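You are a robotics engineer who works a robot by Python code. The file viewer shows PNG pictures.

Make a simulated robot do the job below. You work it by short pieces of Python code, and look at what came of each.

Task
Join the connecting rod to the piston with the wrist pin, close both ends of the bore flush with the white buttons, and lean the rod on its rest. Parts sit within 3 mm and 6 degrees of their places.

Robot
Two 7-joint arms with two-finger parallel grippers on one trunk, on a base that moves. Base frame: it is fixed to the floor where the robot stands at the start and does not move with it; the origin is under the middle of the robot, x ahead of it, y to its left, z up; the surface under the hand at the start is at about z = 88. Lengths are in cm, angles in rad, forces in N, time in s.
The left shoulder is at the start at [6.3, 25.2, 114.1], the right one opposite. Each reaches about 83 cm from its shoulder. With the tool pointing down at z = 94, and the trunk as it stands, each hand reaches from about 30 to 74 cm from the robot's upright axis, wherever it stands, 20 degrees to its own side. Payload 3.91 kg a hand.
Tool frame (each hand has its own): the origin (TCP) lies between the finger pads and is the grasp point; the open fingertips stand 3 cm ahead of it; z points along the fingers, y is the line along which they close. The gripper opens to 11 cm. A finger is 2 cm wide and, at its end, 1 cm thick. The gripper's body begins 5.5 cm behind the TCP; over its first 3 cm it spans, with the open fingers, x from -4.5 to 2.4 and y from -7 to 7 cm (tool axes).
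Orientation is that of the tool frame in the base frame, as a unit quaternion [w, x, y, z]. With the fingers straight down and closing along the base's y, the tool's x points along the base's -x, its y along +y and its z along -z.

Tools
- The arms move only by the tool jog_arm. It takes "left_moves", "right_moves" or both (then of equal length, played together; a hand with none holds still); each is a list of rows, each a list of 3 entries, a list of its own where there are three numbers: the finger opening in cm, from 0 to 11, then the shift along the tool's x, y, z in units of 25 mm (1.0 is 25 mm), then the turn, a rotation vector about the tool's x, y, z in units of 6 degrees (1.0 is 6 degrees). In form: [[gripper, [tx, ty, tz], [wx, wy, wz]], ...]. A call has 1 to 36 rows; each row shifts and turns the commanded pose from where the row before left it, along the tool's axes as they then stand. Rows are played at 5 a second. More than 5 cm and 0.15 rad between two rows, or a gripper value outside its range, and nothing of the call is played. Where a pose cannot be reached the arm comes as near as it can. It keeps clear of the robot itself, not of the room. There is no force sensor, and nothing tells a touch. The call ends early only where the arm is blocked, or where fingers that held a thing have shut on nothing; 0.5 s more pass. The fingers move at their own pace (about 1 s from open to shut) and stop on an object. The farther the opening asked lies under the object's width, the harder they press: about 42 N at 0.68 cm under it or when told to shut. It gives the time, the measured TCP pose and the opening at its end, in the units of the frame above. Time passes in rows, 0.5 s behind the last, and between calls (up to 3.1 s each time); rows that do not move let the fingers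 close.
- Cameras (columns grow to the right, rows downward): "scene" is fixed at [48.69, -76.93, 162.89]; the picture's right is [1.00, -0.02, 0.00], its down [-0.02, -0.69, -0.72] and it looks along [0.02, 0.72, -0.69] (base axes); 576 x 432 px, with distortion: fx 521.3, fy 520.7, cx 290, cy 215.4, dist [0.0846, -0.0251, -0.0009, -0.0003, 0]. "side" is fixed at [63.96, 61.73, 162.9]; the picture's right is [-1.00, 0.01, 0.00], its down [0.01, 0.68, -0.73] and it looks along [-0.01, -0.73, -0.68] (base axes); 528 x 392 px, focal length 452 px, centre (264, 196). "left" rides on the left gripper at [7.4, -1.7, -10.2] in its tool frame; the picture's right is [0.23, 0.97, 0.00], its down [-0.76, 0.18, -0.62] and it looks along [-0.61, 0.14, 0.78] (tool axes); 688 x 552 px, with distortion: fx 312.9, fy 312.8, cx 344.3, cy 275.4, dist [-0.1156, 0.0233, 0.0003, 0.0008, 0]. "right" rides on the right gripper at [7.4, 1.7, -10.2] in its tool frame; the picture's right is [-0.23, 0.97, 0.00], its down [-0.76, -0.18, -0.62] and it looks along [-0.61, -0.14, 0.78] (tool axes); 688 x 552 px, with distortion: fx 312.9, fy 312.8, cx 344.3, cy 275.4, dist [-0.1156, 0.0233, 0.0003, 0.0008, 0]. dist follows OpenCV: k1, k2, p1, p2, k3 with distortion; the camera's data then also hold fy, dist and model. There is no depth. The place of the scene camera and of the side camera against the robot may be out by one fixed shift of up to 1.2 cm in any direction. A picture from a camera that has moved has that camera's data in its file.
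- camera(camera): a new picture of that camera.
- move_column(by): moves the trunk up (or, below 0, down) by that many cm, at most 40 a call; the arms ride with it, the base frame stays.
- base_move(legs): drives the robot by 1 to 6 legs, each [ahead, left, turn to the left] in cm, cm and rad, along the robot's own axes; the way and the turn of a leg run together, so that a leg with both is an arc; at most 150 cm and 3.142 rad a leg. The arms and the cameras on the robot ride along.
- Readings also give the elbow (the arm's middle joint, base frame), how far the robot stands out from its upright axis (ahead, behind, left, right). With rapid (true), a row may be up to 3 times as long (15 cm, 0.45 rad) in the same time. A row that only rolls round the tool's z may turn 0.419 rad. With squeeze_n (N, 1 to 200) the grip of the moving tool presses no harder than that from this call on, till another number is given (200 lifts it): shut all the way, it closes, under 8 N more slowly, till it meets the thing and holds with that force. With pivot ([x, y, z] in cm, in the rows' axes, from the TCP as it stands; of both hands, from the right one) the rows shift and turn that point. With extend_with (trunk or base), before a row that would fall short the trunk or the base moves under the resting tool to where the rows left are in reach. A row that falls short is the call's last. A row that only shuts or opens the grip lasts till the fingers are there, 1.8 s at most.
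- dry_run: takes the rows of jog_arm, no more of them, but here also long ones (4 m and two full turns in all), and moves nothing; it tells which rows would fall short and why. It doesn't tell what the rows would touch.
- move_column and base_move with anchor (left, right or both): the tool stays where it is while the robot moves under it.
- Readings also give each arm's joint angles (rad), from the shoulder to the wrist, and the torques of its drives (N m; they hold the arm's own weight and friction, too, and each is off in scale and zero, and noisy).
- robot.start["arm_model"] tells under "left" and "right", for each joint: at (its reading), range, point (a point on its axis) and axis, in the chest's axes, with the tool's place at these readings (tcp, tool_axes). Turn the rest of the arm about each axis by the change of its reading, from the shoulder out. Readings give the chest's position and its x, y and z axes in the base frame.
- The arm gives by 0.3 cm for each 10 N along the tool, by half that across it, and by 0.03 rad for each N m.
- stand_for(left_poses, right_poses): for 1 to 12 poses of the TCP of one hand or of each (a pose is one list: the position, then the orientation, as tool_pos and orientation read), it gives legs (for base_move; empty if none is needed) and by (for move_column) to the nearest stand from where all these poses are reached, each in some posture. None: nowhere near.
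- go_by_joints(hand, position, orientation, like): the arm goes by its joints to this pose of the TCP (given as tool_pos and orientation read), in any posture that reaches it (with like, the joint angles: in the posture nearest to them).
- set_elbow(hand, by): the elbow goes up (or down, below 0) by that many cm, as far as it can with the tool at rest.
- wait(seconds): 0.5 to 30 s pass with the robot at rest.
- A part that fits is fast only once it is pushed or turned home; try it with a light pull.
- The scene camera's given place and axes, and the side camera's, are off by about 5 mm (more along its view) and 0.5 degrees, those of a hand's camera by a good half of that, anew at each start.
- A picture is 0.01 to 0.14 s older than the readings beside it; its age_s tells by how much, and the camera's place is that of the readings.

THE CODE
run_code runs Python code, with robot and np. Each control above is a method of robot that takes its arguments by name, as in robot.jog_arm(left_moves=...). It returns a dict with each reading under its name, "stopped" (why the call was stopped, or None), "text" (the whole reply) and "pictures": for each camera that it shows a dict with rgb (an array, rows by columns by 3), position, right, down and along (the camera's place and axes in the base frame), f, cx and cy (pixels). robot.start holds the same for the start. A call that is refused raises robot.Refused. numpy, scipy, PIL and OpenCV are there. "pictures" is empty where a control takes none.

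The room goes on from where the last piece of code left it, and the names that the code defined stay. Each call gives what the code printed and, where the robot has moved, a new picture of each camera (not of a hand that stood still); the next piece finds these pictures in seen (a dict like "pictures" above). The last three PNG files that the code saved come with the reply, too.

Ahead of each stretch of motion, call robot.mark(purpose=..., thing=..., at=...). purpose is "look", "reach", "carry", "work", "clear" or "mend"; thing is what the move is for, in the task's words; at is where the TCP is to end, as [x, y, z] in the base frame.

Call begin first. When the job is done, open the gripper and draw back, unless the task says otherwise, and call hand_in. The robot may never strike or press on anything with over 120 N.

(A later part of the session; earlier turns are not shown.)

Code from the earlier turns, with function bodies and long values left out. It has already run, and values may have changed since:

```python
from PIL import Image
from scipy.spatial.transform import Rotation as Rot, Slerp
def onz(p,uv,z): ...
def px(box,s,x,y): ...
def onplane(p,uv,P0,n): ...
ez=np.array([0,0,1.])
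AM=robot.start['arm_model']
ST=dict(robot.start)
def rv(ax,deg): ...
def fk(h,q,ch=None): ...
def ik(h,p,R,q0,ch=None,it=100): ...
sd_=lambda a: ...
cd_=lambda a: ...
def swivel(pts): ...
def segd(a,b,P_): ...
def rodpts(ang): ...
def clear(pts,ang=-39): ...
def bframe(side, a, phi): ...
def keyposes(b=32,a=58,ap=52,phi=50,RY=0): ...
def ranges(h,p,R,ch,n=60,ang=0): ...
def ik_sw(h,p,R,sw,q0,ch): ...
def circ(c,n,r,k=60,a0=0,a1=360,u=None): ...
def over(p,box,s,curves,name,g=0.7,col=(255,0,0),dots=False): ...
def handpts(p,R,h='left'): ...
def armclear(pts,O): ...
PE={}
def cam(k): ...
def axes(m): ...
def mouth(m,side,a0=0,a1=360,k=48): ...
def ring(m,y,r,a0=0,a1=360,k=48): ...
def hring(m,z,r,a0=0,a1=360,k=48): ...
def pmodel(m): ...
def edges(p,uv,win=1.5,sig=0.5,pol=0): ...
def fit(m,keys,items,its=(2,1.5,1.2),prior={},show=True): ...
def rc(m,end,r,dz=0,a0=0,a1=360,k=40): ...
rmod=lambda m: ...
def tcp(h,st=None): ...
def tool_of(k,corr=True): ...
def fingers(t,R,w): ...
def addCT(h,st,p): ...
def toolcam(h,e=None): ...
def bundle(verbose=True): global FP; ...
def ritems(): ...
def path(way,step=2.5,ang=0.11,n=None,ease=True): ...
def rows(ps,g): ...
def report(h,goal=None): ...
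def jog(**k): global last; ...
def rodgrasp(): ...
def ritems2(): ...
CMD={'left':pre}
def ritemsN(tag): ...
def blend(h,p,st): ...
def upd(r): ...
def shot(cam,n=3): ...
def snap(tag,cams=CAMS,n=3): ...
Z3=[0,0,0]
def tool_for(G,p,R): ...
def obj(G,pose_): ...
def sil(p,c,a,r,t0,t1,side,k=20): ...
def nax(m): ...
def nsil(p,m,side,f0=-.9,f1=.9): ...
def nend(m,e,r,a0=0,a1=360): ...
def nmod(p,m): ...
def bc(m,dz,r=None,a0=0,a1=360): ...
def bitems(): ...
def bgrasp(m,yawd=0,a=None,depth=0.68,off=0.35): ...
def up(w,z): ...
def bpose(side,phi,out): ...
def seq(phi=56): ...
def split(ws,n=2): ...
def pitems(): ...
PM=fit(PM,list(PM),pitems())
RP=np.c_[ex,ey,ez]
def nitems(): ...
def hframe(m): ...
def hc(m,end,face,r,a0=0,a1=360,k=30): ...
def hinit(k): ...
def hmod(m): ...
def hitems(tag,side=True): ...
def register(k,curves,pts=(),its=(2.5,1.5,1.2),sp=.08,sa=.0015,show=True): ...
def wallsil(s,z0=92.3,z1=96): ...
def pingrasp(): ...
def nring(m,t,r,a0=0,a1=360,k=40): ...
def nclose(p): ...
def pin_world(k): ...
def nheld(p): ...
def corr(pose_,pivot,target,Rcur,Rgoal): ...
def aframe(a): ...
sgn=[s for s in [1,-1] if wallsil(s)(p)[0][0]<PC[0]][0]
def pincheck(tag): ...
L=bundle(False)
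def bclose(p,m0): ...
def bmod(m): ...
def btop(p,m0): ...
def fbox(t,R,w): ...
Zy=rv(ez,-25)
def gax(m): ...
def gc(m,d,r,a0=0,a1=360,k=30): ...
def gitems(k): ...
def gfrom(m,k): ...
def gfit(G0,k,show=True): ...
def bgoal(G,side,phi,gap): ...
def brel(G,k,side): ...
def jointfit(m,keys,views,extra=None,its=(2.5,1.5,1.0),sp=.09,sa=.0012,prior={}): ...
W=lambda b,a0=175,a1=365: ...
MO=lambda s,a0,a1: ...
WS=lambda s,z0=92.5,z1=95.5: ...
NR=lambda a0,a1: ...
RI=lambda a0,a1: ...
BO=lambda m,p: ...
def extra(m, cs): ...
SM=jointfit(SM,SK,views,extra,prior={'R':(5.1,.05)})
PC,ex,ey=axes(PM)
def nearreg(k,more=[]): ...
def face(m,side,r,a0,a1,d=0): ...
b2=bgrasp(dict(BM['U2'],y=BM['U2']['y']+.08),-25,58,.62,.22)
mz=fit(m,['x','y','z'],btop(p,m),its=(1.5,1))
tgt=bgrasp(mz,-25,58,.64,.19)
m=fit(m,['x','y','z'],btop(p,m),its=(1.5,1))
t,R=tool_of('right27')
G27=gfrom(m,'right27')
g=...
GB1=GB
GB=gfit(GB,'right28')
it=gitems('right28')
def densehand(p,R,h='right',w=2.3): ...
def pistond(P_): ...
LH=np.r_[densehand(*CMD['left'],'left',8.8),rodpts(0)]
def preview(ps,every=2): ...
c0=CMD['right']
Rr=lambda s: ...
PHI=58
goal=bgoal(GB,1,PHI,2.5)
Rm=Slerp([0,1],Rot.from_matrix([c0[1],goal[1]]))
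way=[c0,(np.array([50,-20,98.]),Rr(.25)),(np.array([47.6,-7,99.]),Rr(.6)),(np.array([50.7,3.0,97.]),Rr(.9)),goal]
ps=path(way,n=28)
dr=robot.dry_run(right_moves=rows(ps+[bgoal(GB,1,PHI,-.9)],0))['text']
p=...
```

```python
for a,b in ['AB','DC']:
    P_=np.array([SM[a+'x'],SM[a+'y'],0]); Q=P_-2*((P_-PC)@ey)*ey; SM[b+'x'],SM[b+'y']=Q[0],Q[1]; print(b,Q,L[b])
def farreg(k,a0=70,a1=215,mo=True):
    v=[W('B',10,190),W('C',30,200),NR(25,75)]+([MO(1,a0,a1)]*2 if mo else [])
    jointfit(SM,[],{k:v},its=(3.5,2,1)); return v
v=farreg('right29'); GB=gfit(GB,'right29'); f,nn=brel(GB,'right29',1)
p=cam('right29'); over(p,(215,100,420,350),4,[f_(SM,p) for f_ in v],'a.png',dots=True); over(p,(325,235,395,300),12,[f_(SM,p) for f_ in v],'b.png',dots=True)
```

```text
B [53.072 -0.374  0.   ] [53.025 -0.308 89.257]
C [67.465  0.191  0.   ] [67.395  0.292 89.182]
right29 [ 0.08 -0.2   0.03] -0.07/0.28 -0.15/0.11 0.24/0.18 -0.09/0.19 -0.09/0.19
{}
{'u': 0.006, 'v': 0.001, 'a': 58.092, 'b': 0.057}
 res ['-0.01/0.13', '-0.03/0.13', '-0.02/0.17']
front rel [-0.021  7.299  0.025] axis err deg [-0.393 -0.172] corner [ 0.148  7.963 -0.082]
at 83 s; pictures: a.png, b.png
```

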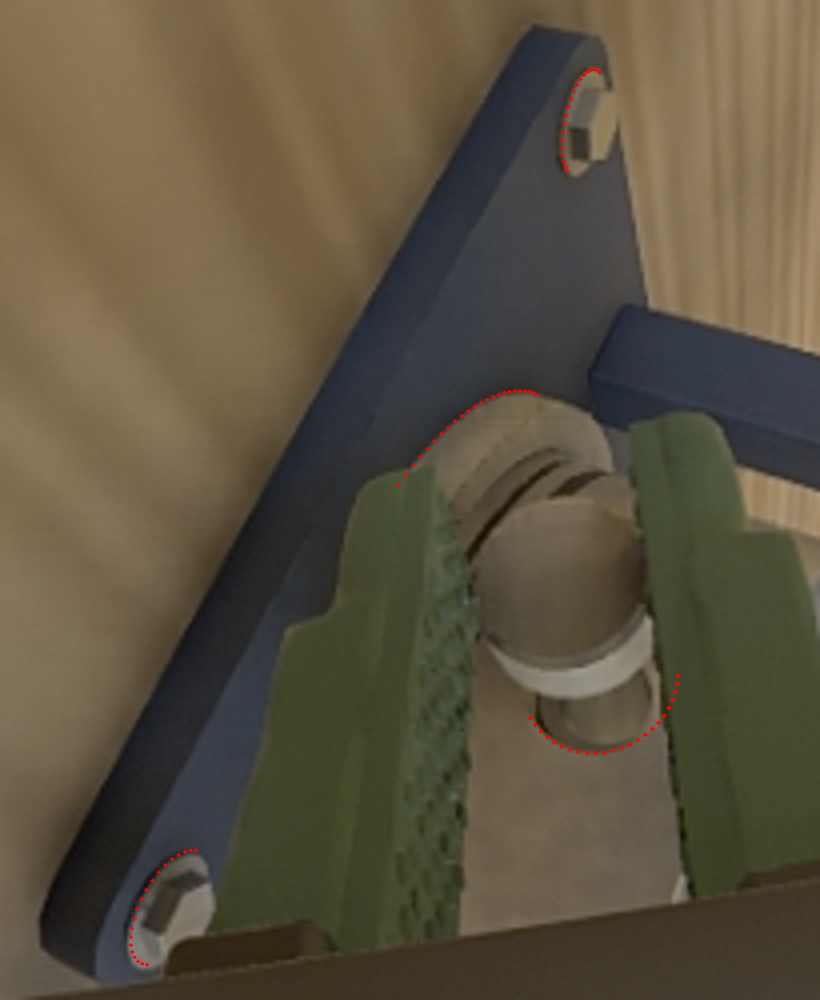

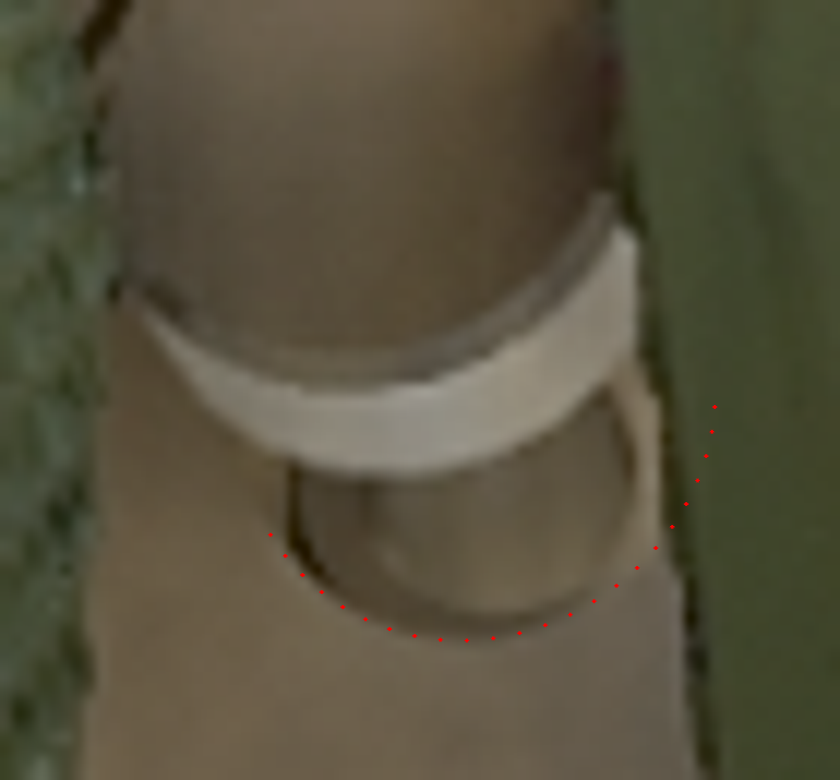

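```python
g=corr(CMD['right'],f,PC+5.45*ey,rv(ez,.39)@RP,RP)
robot.mark(purpose='work',thing='second white button',at=(g[0]-1.25*ey).tolist())
jog(right_moves=rows(path([CMD['right'],g],n=4),0)); CMD['right']=g; report('right',g); report('left',CMD['left'])
snap('30',['right']); v=farreg('right30',110,195); f,nn=brel(GB,'right30',1)
p=cam('right30'); over(p,(320,215,395,295),11,[f_(SM,p) for f_ in v],'b.png',dots=True)
```

```text
t 84.4 stopped: None chest [6.38, 13.15, 115.07]
right [57.08  2.47 94.08] w 2.13 q [2.327, 0.03, -2.262, 1.799, 0.923, -1.651, -2.576] tq [24.22, 2.13, 6.85, -2.84, -0.35, -0.82, 0.02] elbow [40.13, -11.28, 121.91]
   err [-0.06  0.04  0.09] deg [ 0.1  -0.01  0.11]
left [ 58.79  -3.88 108.64] w 8.78 q [2.169, 0.122, -1.656, 1.213, -0.815, 0.66, -0.724] tq [21.04, 0.81, 9.31, -0.99, 1.1, -1.7, 0.03] elbow [41.69, 38.25, 118.94]
   err [-0.14  0.04 -0.02] deg [0.15 0.02 0.02]
right30 [-0.11 -0.05  0.05] -0.08/0.34 -0.21/0.14 0.40/0.41 -0.13/0.35 -0.13/0.35
{}
front rel [-0.18   5.662  0.07 ] axis err deg [0.337 0.013] corner [-0.003  6.325 -0.035]
at 84 s; pictures: scene, right, side, b.png
```

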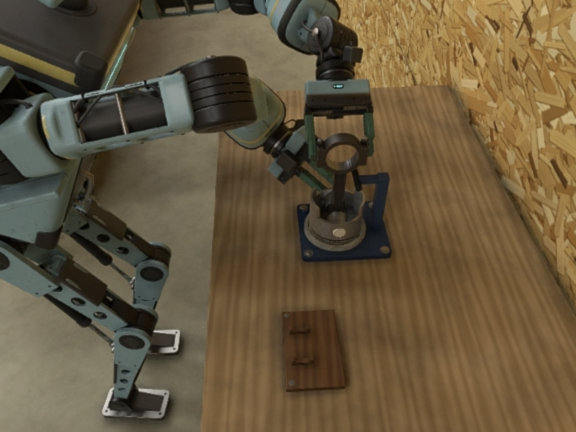

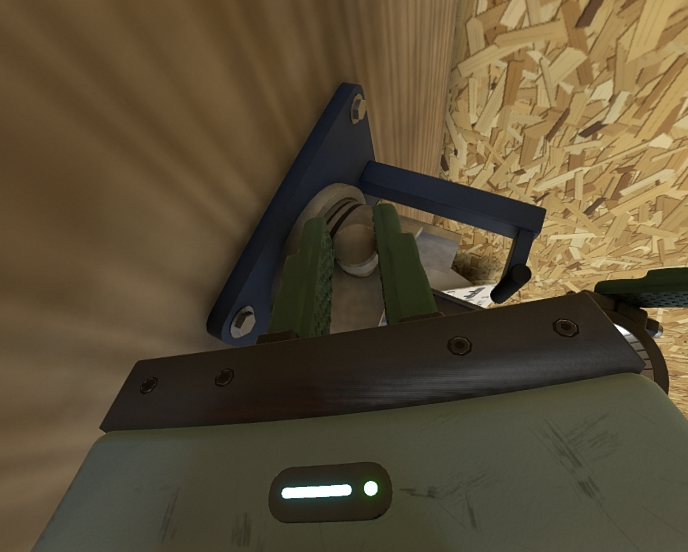

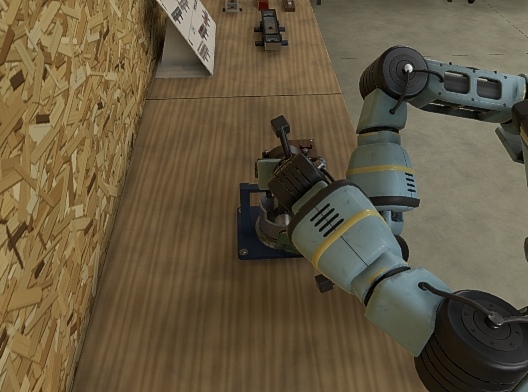

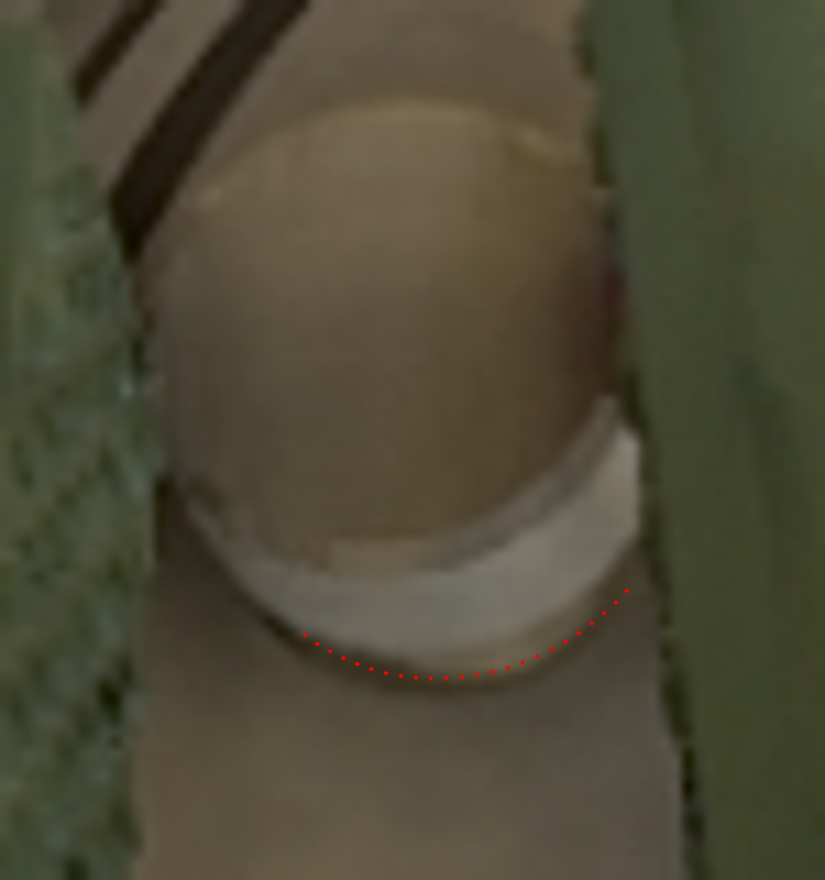

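```python
def loc(m,pts): c,u,v=axes(m); pts=np.array(pts,float); return np.r_[c[:2],0]+pts[:,:1]*u+pts[:,1:2]*v+pts[:,2:]*ez
def line(a,b,k=16): return np.linspace(a,b,k)
p=cam('right29')
print(RP.T@(onz(p,px((215,100),4,400,262),88.3)-PC),RP.T@(onz(p,px((215,100),4,150,710),88.3)-PC))
print(RP.T@(onz(p,px((215,100),4,630,305),89.09)-PC),RP.T@(onz(p,px((215,100),4,590,378),89.09)-PC))
SM.update(py=float((onz(p,px((215,100),4,275,486),88.3)-PC)@ey),pz=88.3,qx=float((onplane(p,px((150,60),3,900,416),PC+.9*ey,ey)-PC)@ex),qx2=float((onplane(p,px((150,60),3,950,528),PC-.9*ey,ey)-PC)@ex)); print(SM['py'],SM['qx'],SM['qx2'])
PL=lambda m,p:loc(m,line([-5,m['py'],m['pz']],[8,m['py'],m['pz']]))
Q1=lambda m,p:loc(m,line([m['qx'],.9,90.5],[m['qx'],.9,101]))
Q2=lambda m,p:loc(m,line([m['qx2'],-.9,93.5],[m['qx2'],-.9,100]))
common=[W('B',10,190),W('C',30,200),NR(25,70),PL,Q1,Q2]
PE.pop('right30')
SM=jointfit(SM,['py','pz','qx','qx2','Bx','By','Cx','Cy'],{'right29':common+[MO(1,105,205)]*2,'right30':common},its=(3,2,1),prior={k:(SM[k],.05) for k in ['Bx','By','Cx','Cy']})
brel(GB,'right29',1); f,nn=brel(GB,'right30',1)
p=cam('right30'); over(p,(195,70,555,350),3,[f_(SM,p) for f_ in common],'a.png',dots=True); over(p,(320,215,395,295),11,[mouth(PM,1,100,220,16)],'b.png',dots=True,g=.55)
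```

```text
[ 4.246  7.577 -4.761] [-3.412  7.668 -4.761]
[ 9.197  0.344 -3.971] [ 7.155  0.541 -3.971]
7.5836387779936825 8.773873021462656 7.112076204031589
right29 [-0.    0.04  0.17] 0.00/0.15 0.01/0.11 0.04/0.14 -0.00/0.11 -0.01/0.12 0.03/0.16 -0.10/0.48 -0.10/0.48
right30 [-0.04  0.    0.12] -0.12/0.27 -0.05/0.09 0.05/0.15 -0.00/0.08 0.00/0.21 -0.02/0.13
{'py': 7.505, 'pz': 88.077, 'qx': 8.971, 'qx2': 7.018, 'Bx': 52.903, 'By': -0.377, 'Cx': 67.546, 'Cy': 0.267}
front rel [-0.103  7.549  0.162] axis err deg [-0.395 -0.196] corner [0.066 8.213 0.053]
front rel [-0.103  5.72   0.136] axis err deg [ 0.216 -0.063] corner [0.072 6.383 0.029]
at 84 s; pictures: a.png, b.png
```

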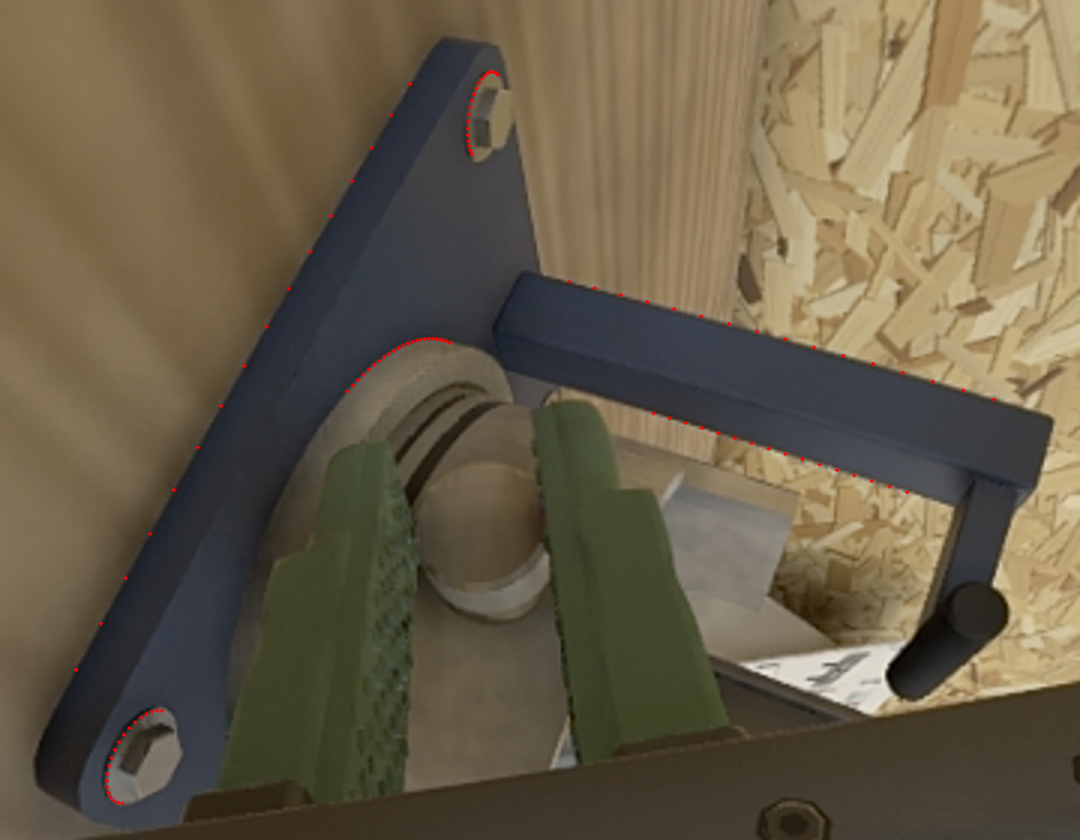

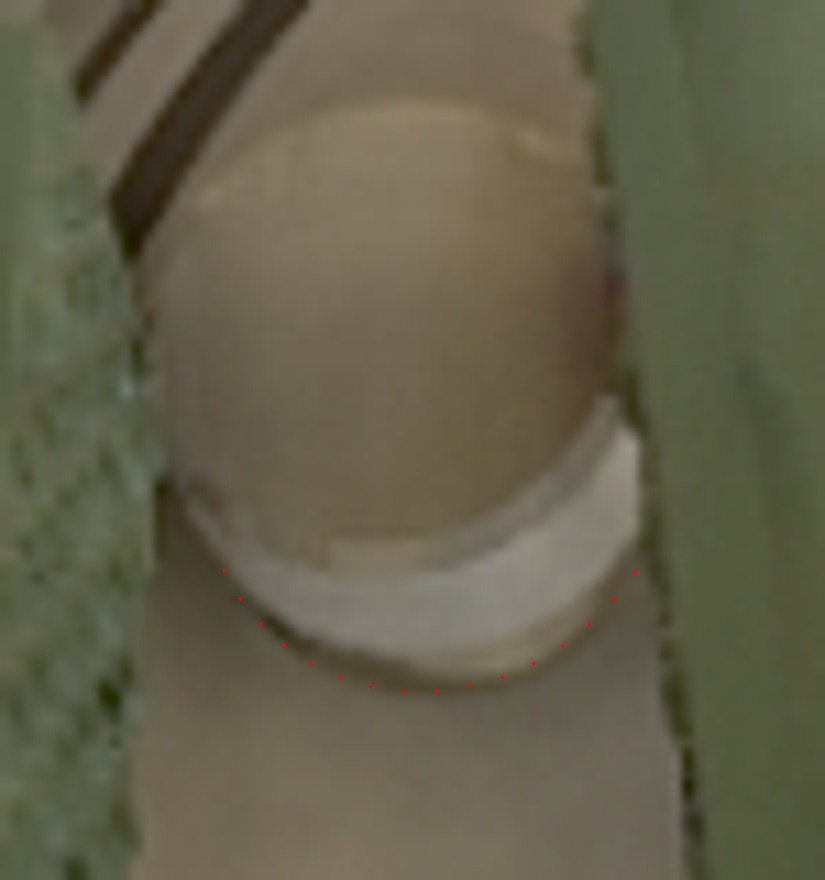

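```python
A_=RP.T@(np.array([SM['Ax'],SM['Ay'],0])-PC); D_=RP.T@(np.array([SM['Dx'],SM['Dy'],0])-PC); print(A_,D_)
SM.update(ax=A_[0],dx=D_[0],by=-(A_[1]+D_[1])/2,pz=88.25,py=7.58,qx=8.8,qx2=7.08,qy=.9,yaw=2.6)
def W(b,a0=175,a1=365):
    return lambda m,p:circ(loc(m,[[m['ax'] if b in 'AB' else m['dx'],m['by']*(1 if b in 'BC' else -1),m['zw']]])[0],ez,m['rw'],20,a0,a1)
PLn=lambda m,p:loc(m,line([-5,-m['py'],m['pz']],[8,-m['py'],m['pz']]))
Q1=lambda m,p:loc(m,line([m['qx'],m['qy'],90.5],[m['qx'],m['qy'],101]))
Q2=lambda m,p:loc(m,line([m['qx2'],-m['qy'],93.5],[m['qx2'],-m['qy'],100]))
common=[W('B',10,190),W('C',30,200),NR(25,70),PL,Q1,Q2]
PE.pop('right29');PE.pop('right30'); farreg('right29',105,205); farreg('right30',mo=False)
views={'right9':[W('A'),MO(-1,0,360),WS(1),WS(-1),NR(190,330),RI(280,315)],
 'right12':[W('A'),W('D'),MO(-1,-10,175),RI(281,296)],
 'right15':[W('A'),W('D'),WS(sgn),NR(200,330),BO,PLn],
 'right21':[W('A'),W('D'),WS(sgn),NR(200,330),MO(-1,30,140),BO,PLn],
 'right29':common+[MO(1,105,205)],'right30':common+[NR(85,125)]}
SM=jointfit(SM,['x','y','z','yaw','R','Rn','zn','zw','rw','ax','dx','by','py','pz','qx','qx2'],views,extra,its=(3,1.5,1),prior={'R':(5.05,.05)})
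PM.update({k:SM[k] for k in PM}); PC,ex,ey=axes(PM); RP=np.c_[ex,ey,ez]
brel(GB1,'right21',-1);brel(GB,'right29',1); f,nn=brel(GB,'right30',1)
Image.fromarray(np.hstack([over(cam(k),(325,235,390,300),11,[mouth(PM,1,100,230,16)],None,dots=True,g=.6) for k in ['right29','right30']])).save('a.png')
```

```text
[ -5.685  -6.149 -93.061] [  8.72   -6.083 -93.061]
right29 [ 0.03 -0.09  0.09] -0.06/0.25 -0.09/0.19 0.24/0.17 -0.16/0.48 -0.16/0.48
{}
right30 [ 0.11 -0.24 -0.02] -0.11/0.17 -0.00/0.09 0.06/0.11
{}
right9 [-0.02 -0.03 -0.03] 0.09/0.25 0.05/0.23 0.03/0.19 -0.07/0.17 -0.11/0.16 0.13/0.12
right12 [-0.02 -0.02  0.01] -0.03/0.12 0.06/0.14 -0.09/0.17 -0.08/0.09
right15 [-0.03  0.06  0.09] -0.04/0.14 0.01/0.13 -0.04/0.17 -0.04/0.18 -0.02/0.09 0.00/0.08
right21 [0.03 0.02 0.02] -0.01/0.13 0.05/0.13 0.03/0.18 -0.08/0.19 0.06/0.14 -0.04/0.07 0.03/0.11
right29 [ 0.02 -0.01  0.01] -0.01/0.25 0.03/0.08 0.07/0.12 0.01/0.10 -0.01/0.13 -0.05/0.18 -0.23/0.16
right30 [ 0.02 -0.01 -0.02] -0.10/0.17 0.04/0.08 0.09/0.14 0.02/0.08 0.00/0.16 0.03/0.11 -0.02/0.17
{'x': 58.996, 'y': -6.107, 'z': 93.038, 'yaw': 2.627, 'R': 5.048, 'Rn': 5.961, 'zn': 89.023, 'zw': 89.085, 'rw': 0.877, 'ax': -5.745, 'dx': 8.749, 'by': 6.111, 'py': 7.432, 'pz': 87.997, 'qx': 8.921, 'qx2': 6.995}
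front rel [-0.006 -7.008  0.022] axis err deg [-0.242  0.087] corner [ 0.015 -7.706 -0.215]
front rel [-0.021  7.346  0.02 ] axis err deg [-0.4  -0.16] corner [ 0.148  8.011 -0.088]
front rel [-0.013  5.547  0.003] axis err deg [ 0.302 -0.026] corner [ 0.164  6.209 -0.103]
at 84 s; pictures: a.png
```

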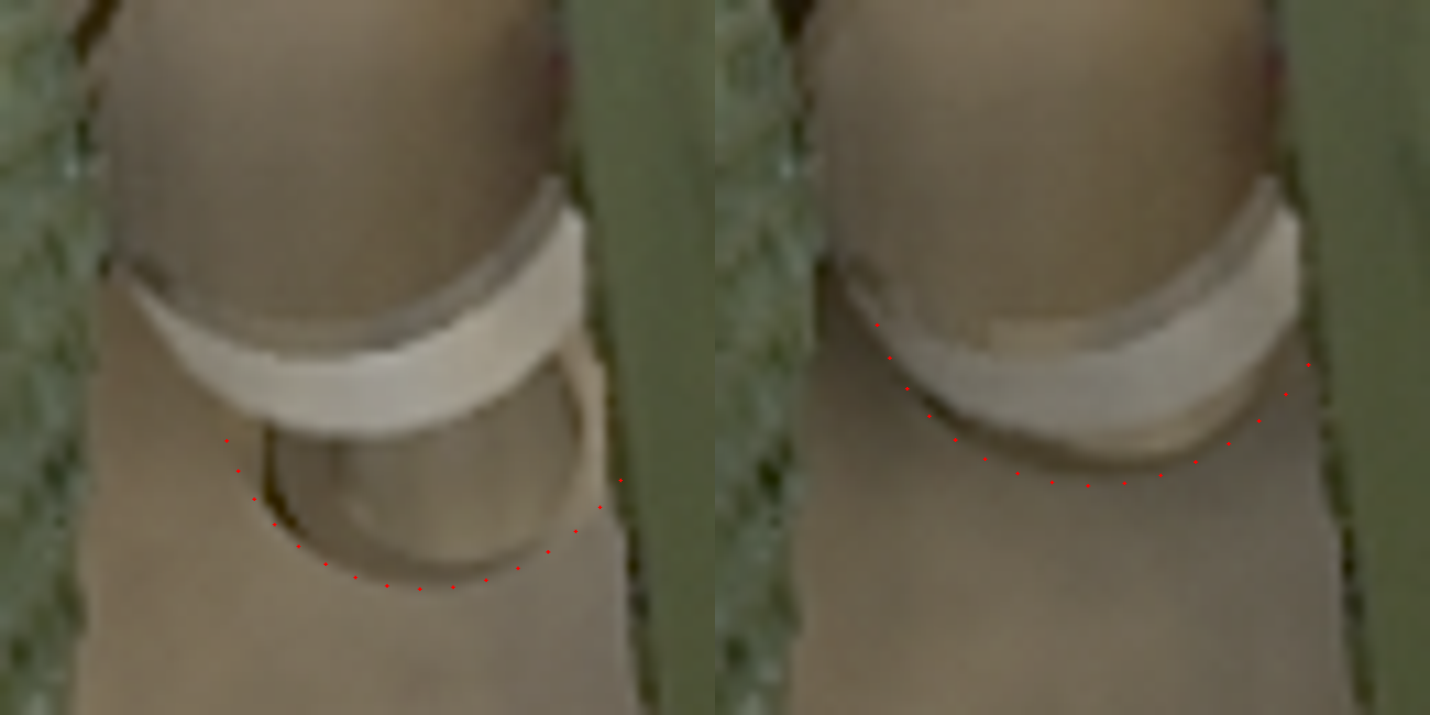

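```python
c0=CMD['right']; g1=(c0[0]-.3*ey+.03*ex-.01*ez,c0[1]); g2=(g1[0]-1.0*ey,c0[1])
jog(right_moves=rows(path([c0,g1,g2],n=6,ease=False),0)); CMD['right']=g2; report('right',g2); report('left',CMD['left'])
def farreg(k): jointfit(SM,[],{k:common+[NR(85,125)]},its=(4,2,1))
snap('31',['right']); farreg('right31'); f,nn=brel(GB,'right31',1)
it=gitems('right31'); a=over(it[0][0],(315,205,400,295),8,[f_[1](GB) for f_ in it],None,dots=True); b=over(cam('right31'),(315,205,400,295),8,[mouth(PM,1)],None,dots=True)
Image.fromarray(np.hstack([a,b])).save('a.png')
```

```text
t 85.9 stopped: None chest [6.38, 13.17, 115.07]
right [57.22  1.32 93.92] w 2.13 q [2.337, 0.063, -2.276, 1.829, 0.906, -1.641, -2.571] tq [24.11, 2.87, 5.55, -2.84, -0.27, -1.22, 0.11] elbow [39.87, -12.78, 122.32]
   err [-0.01  0.19 -0.06] deg [ 0.35 -0.08  0.19]
left [ 58.78  -3.86 108.64] w 8.78 q [2.169, 0.122, -1.656, 1.213, -0.815, 0.66, -0.724] tq [20.94, 1.35, 9.79, -0.77, 1.11, -1.74, 0.02] elbow [41.8, 38.86, 118.66]
   err [-0.15  0.06 -0.02] deg [0.15 0.02 0.02]
right31 [-0.03 -0.06  0.06] -0.07/0.15 0.06/0.18 0.05/0.25 0.03/0.15 0.06/0.19 0.06/0.11 0.05/0.16
{}
front rel [0.009 4.248 0.011] axis err deg [ 0.18  -0.017] corner [ 0.184  4.911 -0.095]
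at 86 s; pictures: scene, right, side, a.png
```

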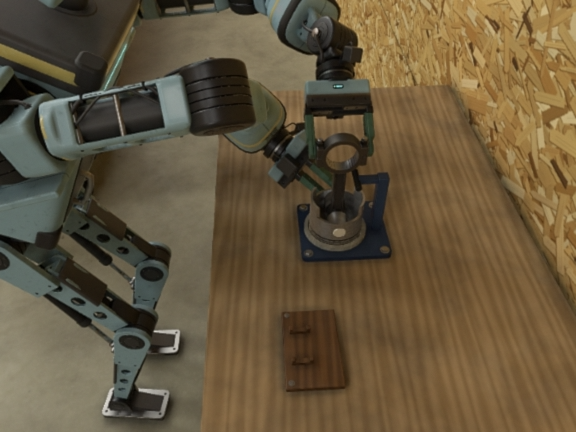

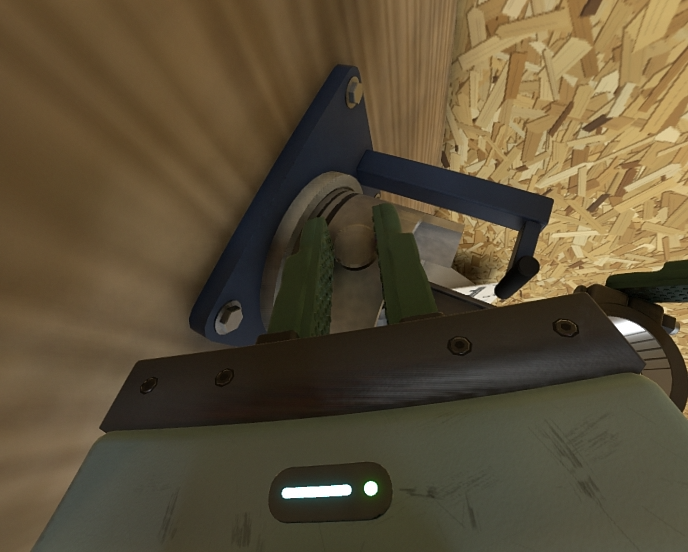

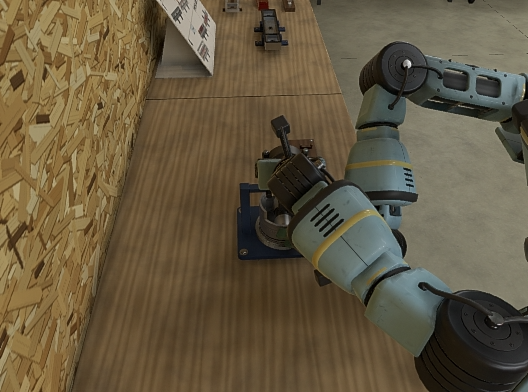

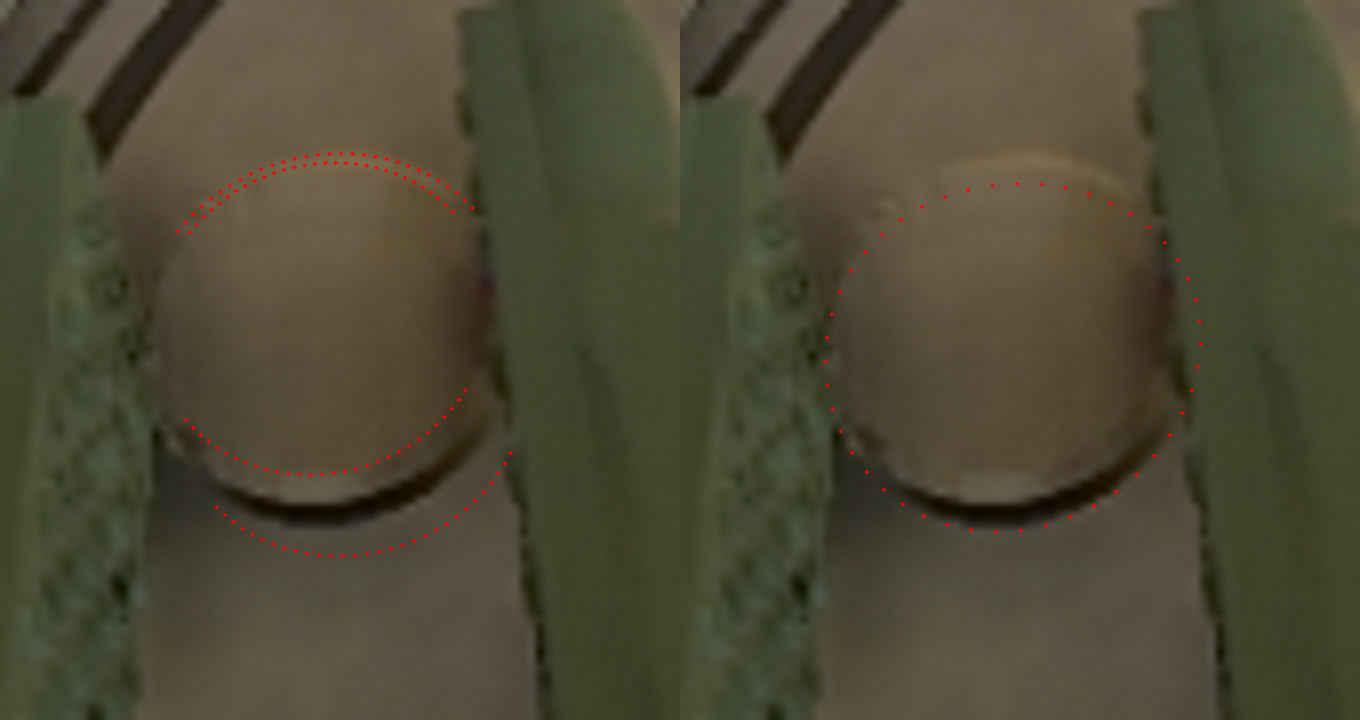

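```python
c0=CMD['right']; R=c0[1]; b=(c0[0]+.95*ey-.17*ex+.09*ez,R)
jog(right_moves=[[3.0,Z3,Z3]]+rows(path([c0,b],n=2,ease=False),3.0)); CMD['right']=b; report('right',b)
snap('32',['right']); farreg('right32'); t,R=tool_of('right32'); e=RP.T@(t+R@[-.98,0,3]-PC); print('edge',e)
p=cam('right32')
def ring2(y,r,a0,a1): return ring(PM,y,r,a0,a1,24)-.015*ez
fm=fit(dict(y=5.5),['y'],[(p,lambda m:ring2(m['y'],1.04,105,205))],its=(1,.7))
Image.fromarray(np.hstack([over(p,(315,205,400,295),8,[],None,g=.6),over(p,(315,205,400,295),8,[mouth(PM,1),(ring2(fm['y'],1.04,0,360),(0,255,0))],None,dots=True,g=.6)])).save('a.png')
```

```text
t 87.1 stopped: None chest [6.39, 13.15, 115.07]
right [56.87  2.14 94.  ] w 3.05 q [2.33, 0.042, -2.264, 1.815, 0.918, -1.653, -2.573] tq [23.47, 1.32, 6.51, -2.95, -0.41, -0.89, 0.06] elbow [39.76, -11.99, 122.46]
   err [-0.14  0.07 -0.07] deg [ 0.35 -0.08  0.19]
right32 [ 0.12 -0.16  0.07] -0.07/0.10 0.07/0.10 0.03/0.21 0.01/0.10 0.04/0.16 0.00/0.09 -0.03/0.28
{}
edge [ 0.013  5.844 -0.07 ]
{'y': 5.42}
 res ['-0.03/0.21']
at 87 s; pictures: scene, right, side, a.png
```

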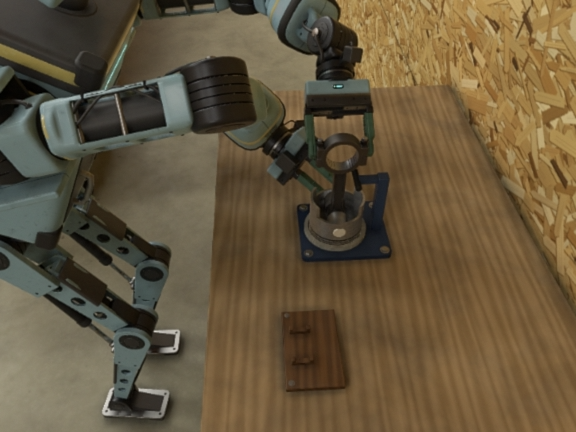

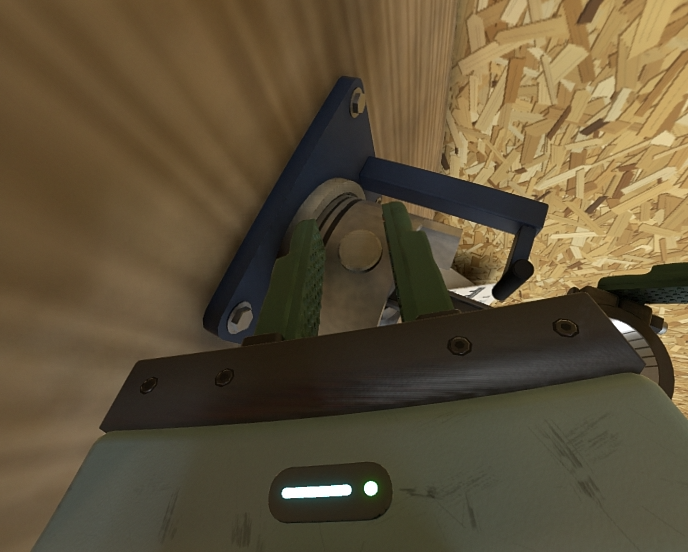

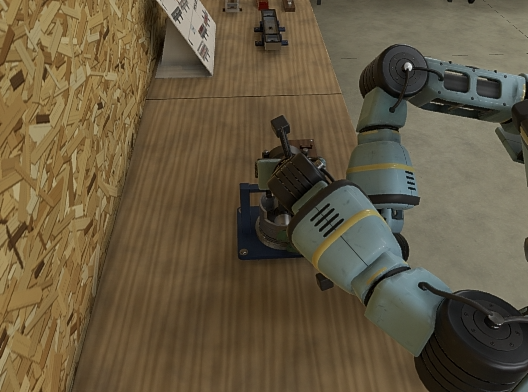

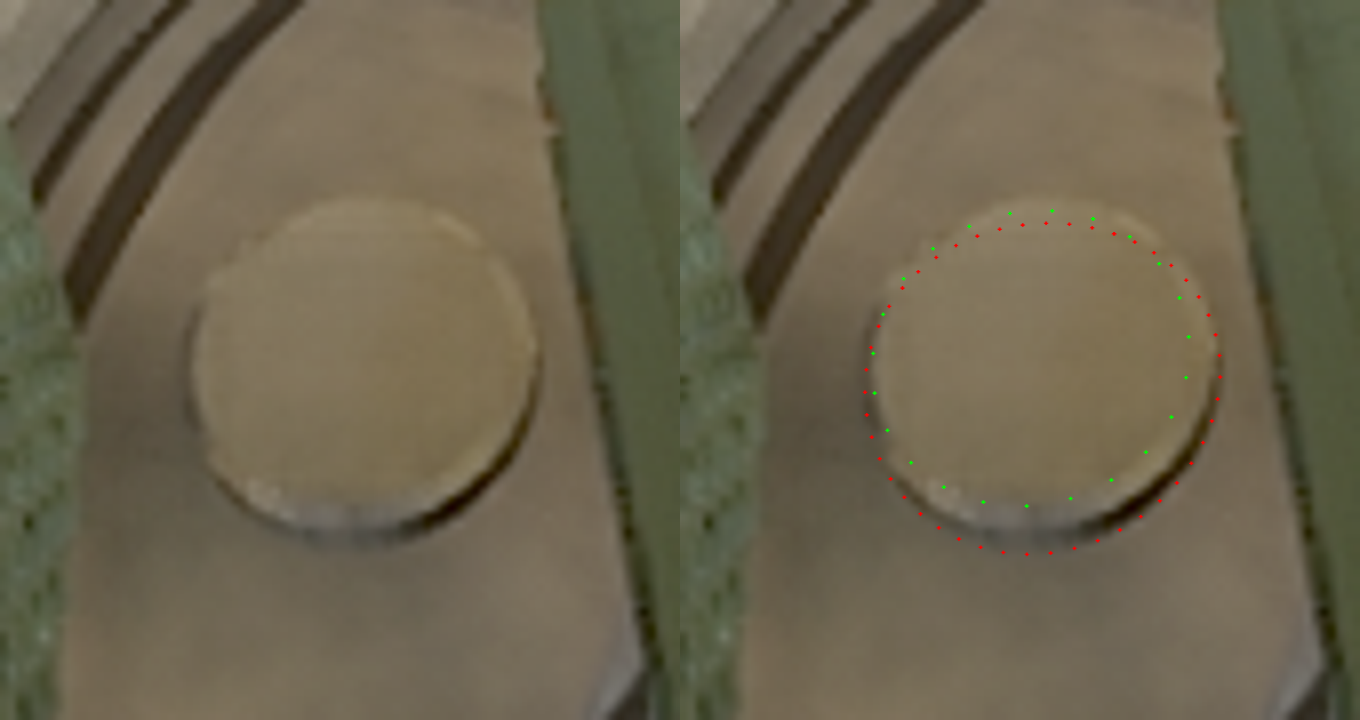

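```python
snap('32',['scene'])
c0=CMD['right']; a=(c0[0]-.94*ey+.05*ez,c0[1])
robot.mark(purpose='work',thing='second white button',at=a[0].tolist())
jog(right_moves=[[1.3,Z3,Z3]]+rows(path([c0,a],n=5,ease=False),1.3)); CMD['right']=a; report('right',a); report('left',CMD['left'])
snap('33',['right','scene']); farreg('right33'); t,R=tool_of('right33'); e=RP.T@(t+R@[-.98,0,3]-PC); print('edge',e)
p=cam('right33')
Image.fromarray(np.hstack([over(p,(315,205,400,295),8,[],None,g=.6),over(p,(315,205,400,295),8,[mouth(PM,1),(ring2(5.05,1.04,0,360),(0,255,0))],None,dots=True,g=.6)])).save('a.png')
Image.fromarray(np.hstack([over(cam('scene'+k),(325,220,355,246),16,[],None) for k in ['26','32','33']])).save('b.png')
for k in ['26','32','33']: fit(dict(y=-5.,x=0),['y','x'],[(cam('scene'+k),lambda m:ring2(m['y'],1.13,0,360)+m['x']*ex)],its=(1.5,1))
```

```text
t 88.9 stopped: None chest [6.38, 13.16, 115.07]
right [56.98  1.2  94.03] w 1.34 q [2.339, 0.066, -2.274, 1.834, 0.906, -1.642, -2.571] tq [23.3, 1.97, 6.24, -2.66, -0.4, -0.96, 0.12] elbow [39.76, -12.9, 122.54]
   err [-0.08  0.06 -0.09] deg [ 0.23 -0.02  0.19]
left [ 58.79  -3.87 108.64] w 8.78 q [2.169, 0.122, -1.656, 1.213, -0.815, 0.66, -0.724] tq [21.0, 1.01, 9.77, -0.76, 1.05, -1.67, 0.07] elbow [42.05, 38.27, 118.76]
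   err [-0.14  0.05 -0.02] deg [0.15 0.02 0.02]
right33 [ 0.03 -0.09  0.11] -0.11/0.13 0.09/0.14 0.02/0.28 -0.00/0.09 0.07/0.17 -0.01/0.13 -0.00/0.16
{}
edge [ 0.079  4.829 -0.016]
{'y': -4.957, 'x': -0.046}
 res ['-0.04/0.27']
{'y': -5.025, 'x': -0.02}
 res ['-0.12/0.26']
{'y': -5.13, 'x': -0.028}
 res ['-0.22/0.16']
at 89 s; pictures: scene, right, side, a.png, b.png
```

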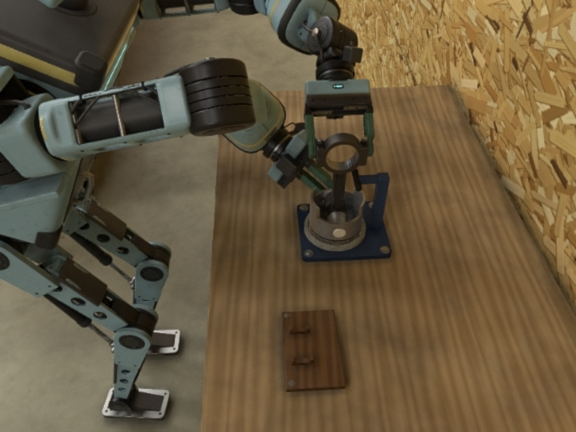

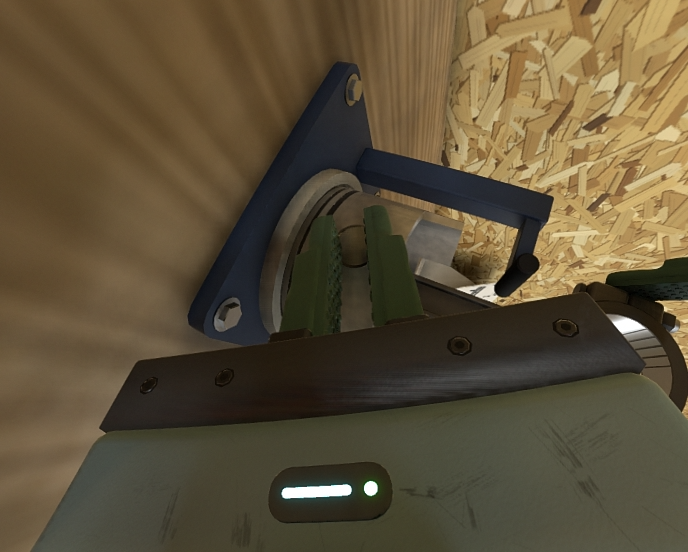

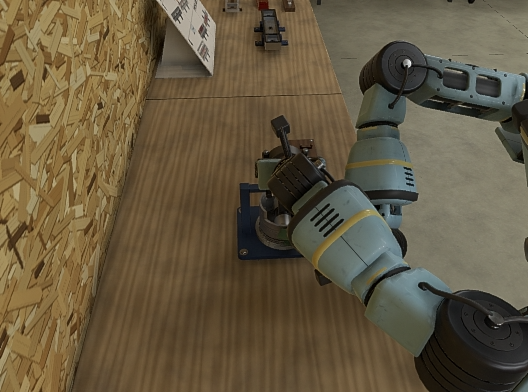

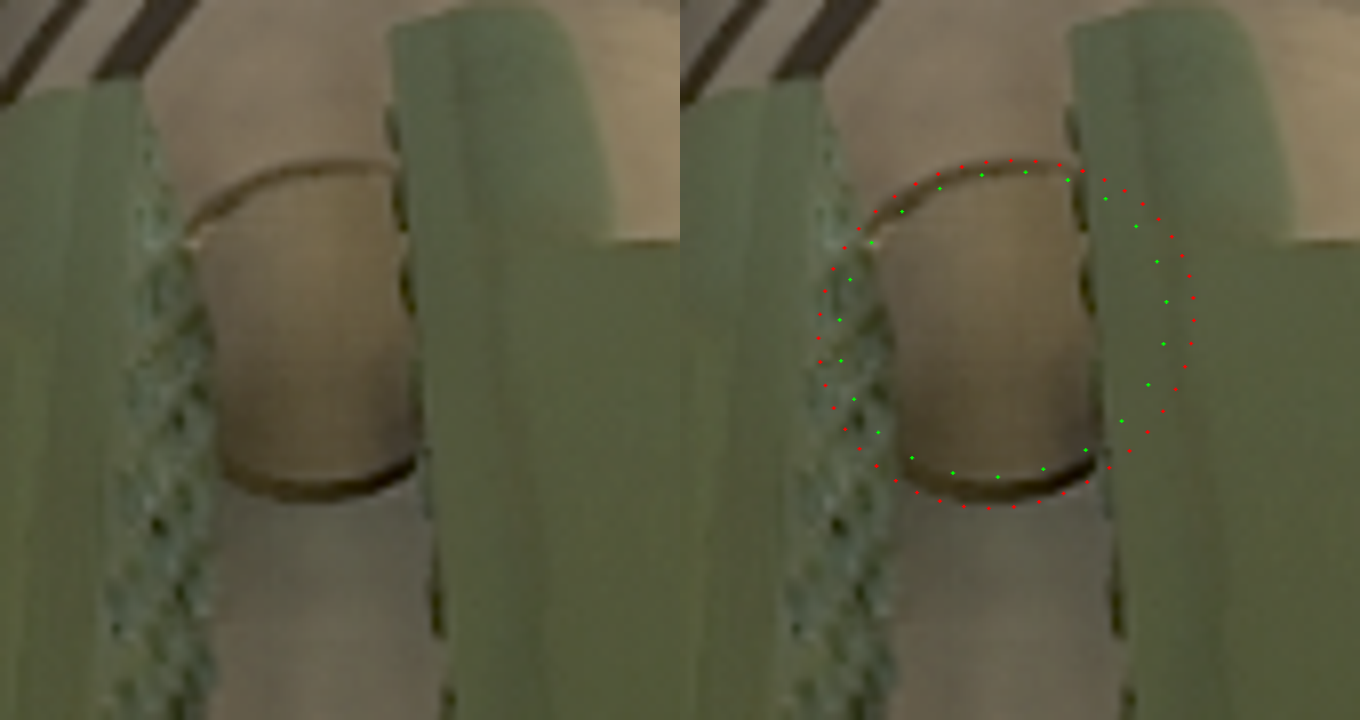

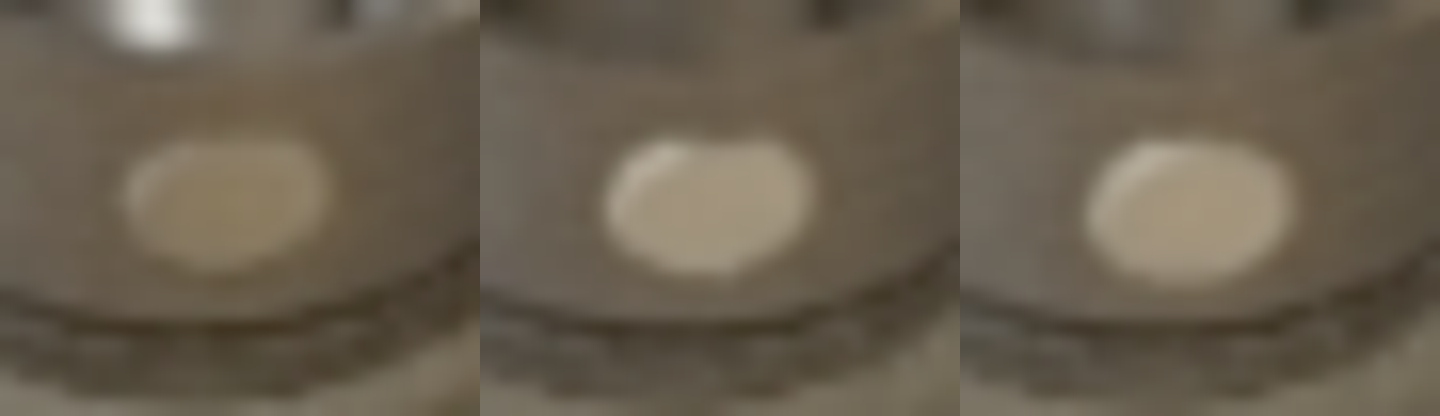

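```python
def lean(w,deg):
    T=rv(ey,deg); return PC+T@(w[0]-PC),T@w[1]
c0=CMD['right']; Rb=Slerp([0,1],Rot.from_matrix([c0[1],b2[1]]))
out=(np.array([45.5,3.5,100.]),Rb(.12).as_matrix())
pr=path([c0,(c0[0]+2*ey,c0[1]),(c0[0]+3.3*ey+[-3,0,1.5],c0[1]),out],n=14)
L0=CMD['left']; u=np.r_[0,0,0,np.cumsum([.5,1,1,1,1,1,1,1,1,.8,.5,.3])]; u/=u[-1]
pl=[lean(L0,9.6*s) for s in u]
g=np.full(14,4.); g[:2]=1.3
dr=robot.dry_run(right_moves=rows(pr,g),left_moves=rows(pl,0))['text']; print(dr); preview(pr,4)
if dr.startswith('every'):
    robot.mark(purpose='carry',thing='connecting rod',at=lean(L0,10.4)[0].tolist())
    jog(right_moves=rows(pr,g),left_moves=rows(pl,0)); CMD.update(right=out,left=pl[-1]); report('right',out); report('left',pl[-1])
    snap('34'); print(hinit('left34'))
    over(cam('scene34'),(315,140,395,250),10,[],'a.png'); over(cam('left34'),(225,230,385,335),7,[],'b.png',g=.55)
```

```text
every row is in reach
0 [57.  1. 94.] [ 2.34  0.06 -2.27  1.84  0.91 -1.65 -2.57] sw -50 minz 90.6 piston -0.1 hand-left 5.2 arm-left 2.2
4 [56.  4. 95.] [ 2.33 -0.   -2.23  1.82  0.96 -1.7  -2.56] sw -51 minz 91.1 piston 2.7 hand-left 5.7 arm-left 2.8
8 [51.  4. 97.] [ 2.38  0.01 -2.15  1.98  1.02 -1.81 -2.42] sw -54 minz 93.6 piston 4.4 hand-left 5.8 arm-left 5.3
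12 [47.  4. 99.] [ 2.41  0.05 -2.07  2.13  1.1  -1.92 -2.24] sw -57 minz 96.0 piston 7.4 hand-left 7.5 arm-left 7.8
14 [ 46.   4. 100.] [ 2.41  0.06 -2.04  2.18  1.12 -1.95 -2.19] sw -58 minz 96.6 piston 8.3 hand-left 8.0 arm-left 8.5
t 92.8 stopped: None chest [6.3, 13.24, 114.99]
right [45.48  3.43 99.97] w 4.04 q [2.552, -0.021, -2.143, 2.178, 1.211, -1.789, -2.122] tq [18.89, 3.48, 5.78, -2.44, -0.24, -1.05, 0.08] elbow [37.19, -9.47, 129.33]
   err [-0.02 -0.07 -0.03] deg [0.   0.06 0.33]
left [ 61.53  -3.81 108.55] w 8.78 q [2.112, 0.037, -1.58, 0.953, -0.712, 0.867, -0.782] tq [22.58, 1.1, 9.33, -0.29, 2.11, -1.53, 0.08] elbow [41.7, 35.55, 116.82]
   err [-0.01 -0.01  0.11] deg [ 0.15 -0.14 -0.1 ]
{'x': np.float64(58.967406361292824), 'y': np.float64(-6.23098428325399), 'z': np.float64(93.19145013892607), 'a': np.float64(0.06395366715835796), 'b': np.float64(9.394001831367165), 'c': np.float64(-0.22606934358331987), 'Lr': 14.5}
at 93 s; pictures: scene, right, left, side, a.png, b.png
```

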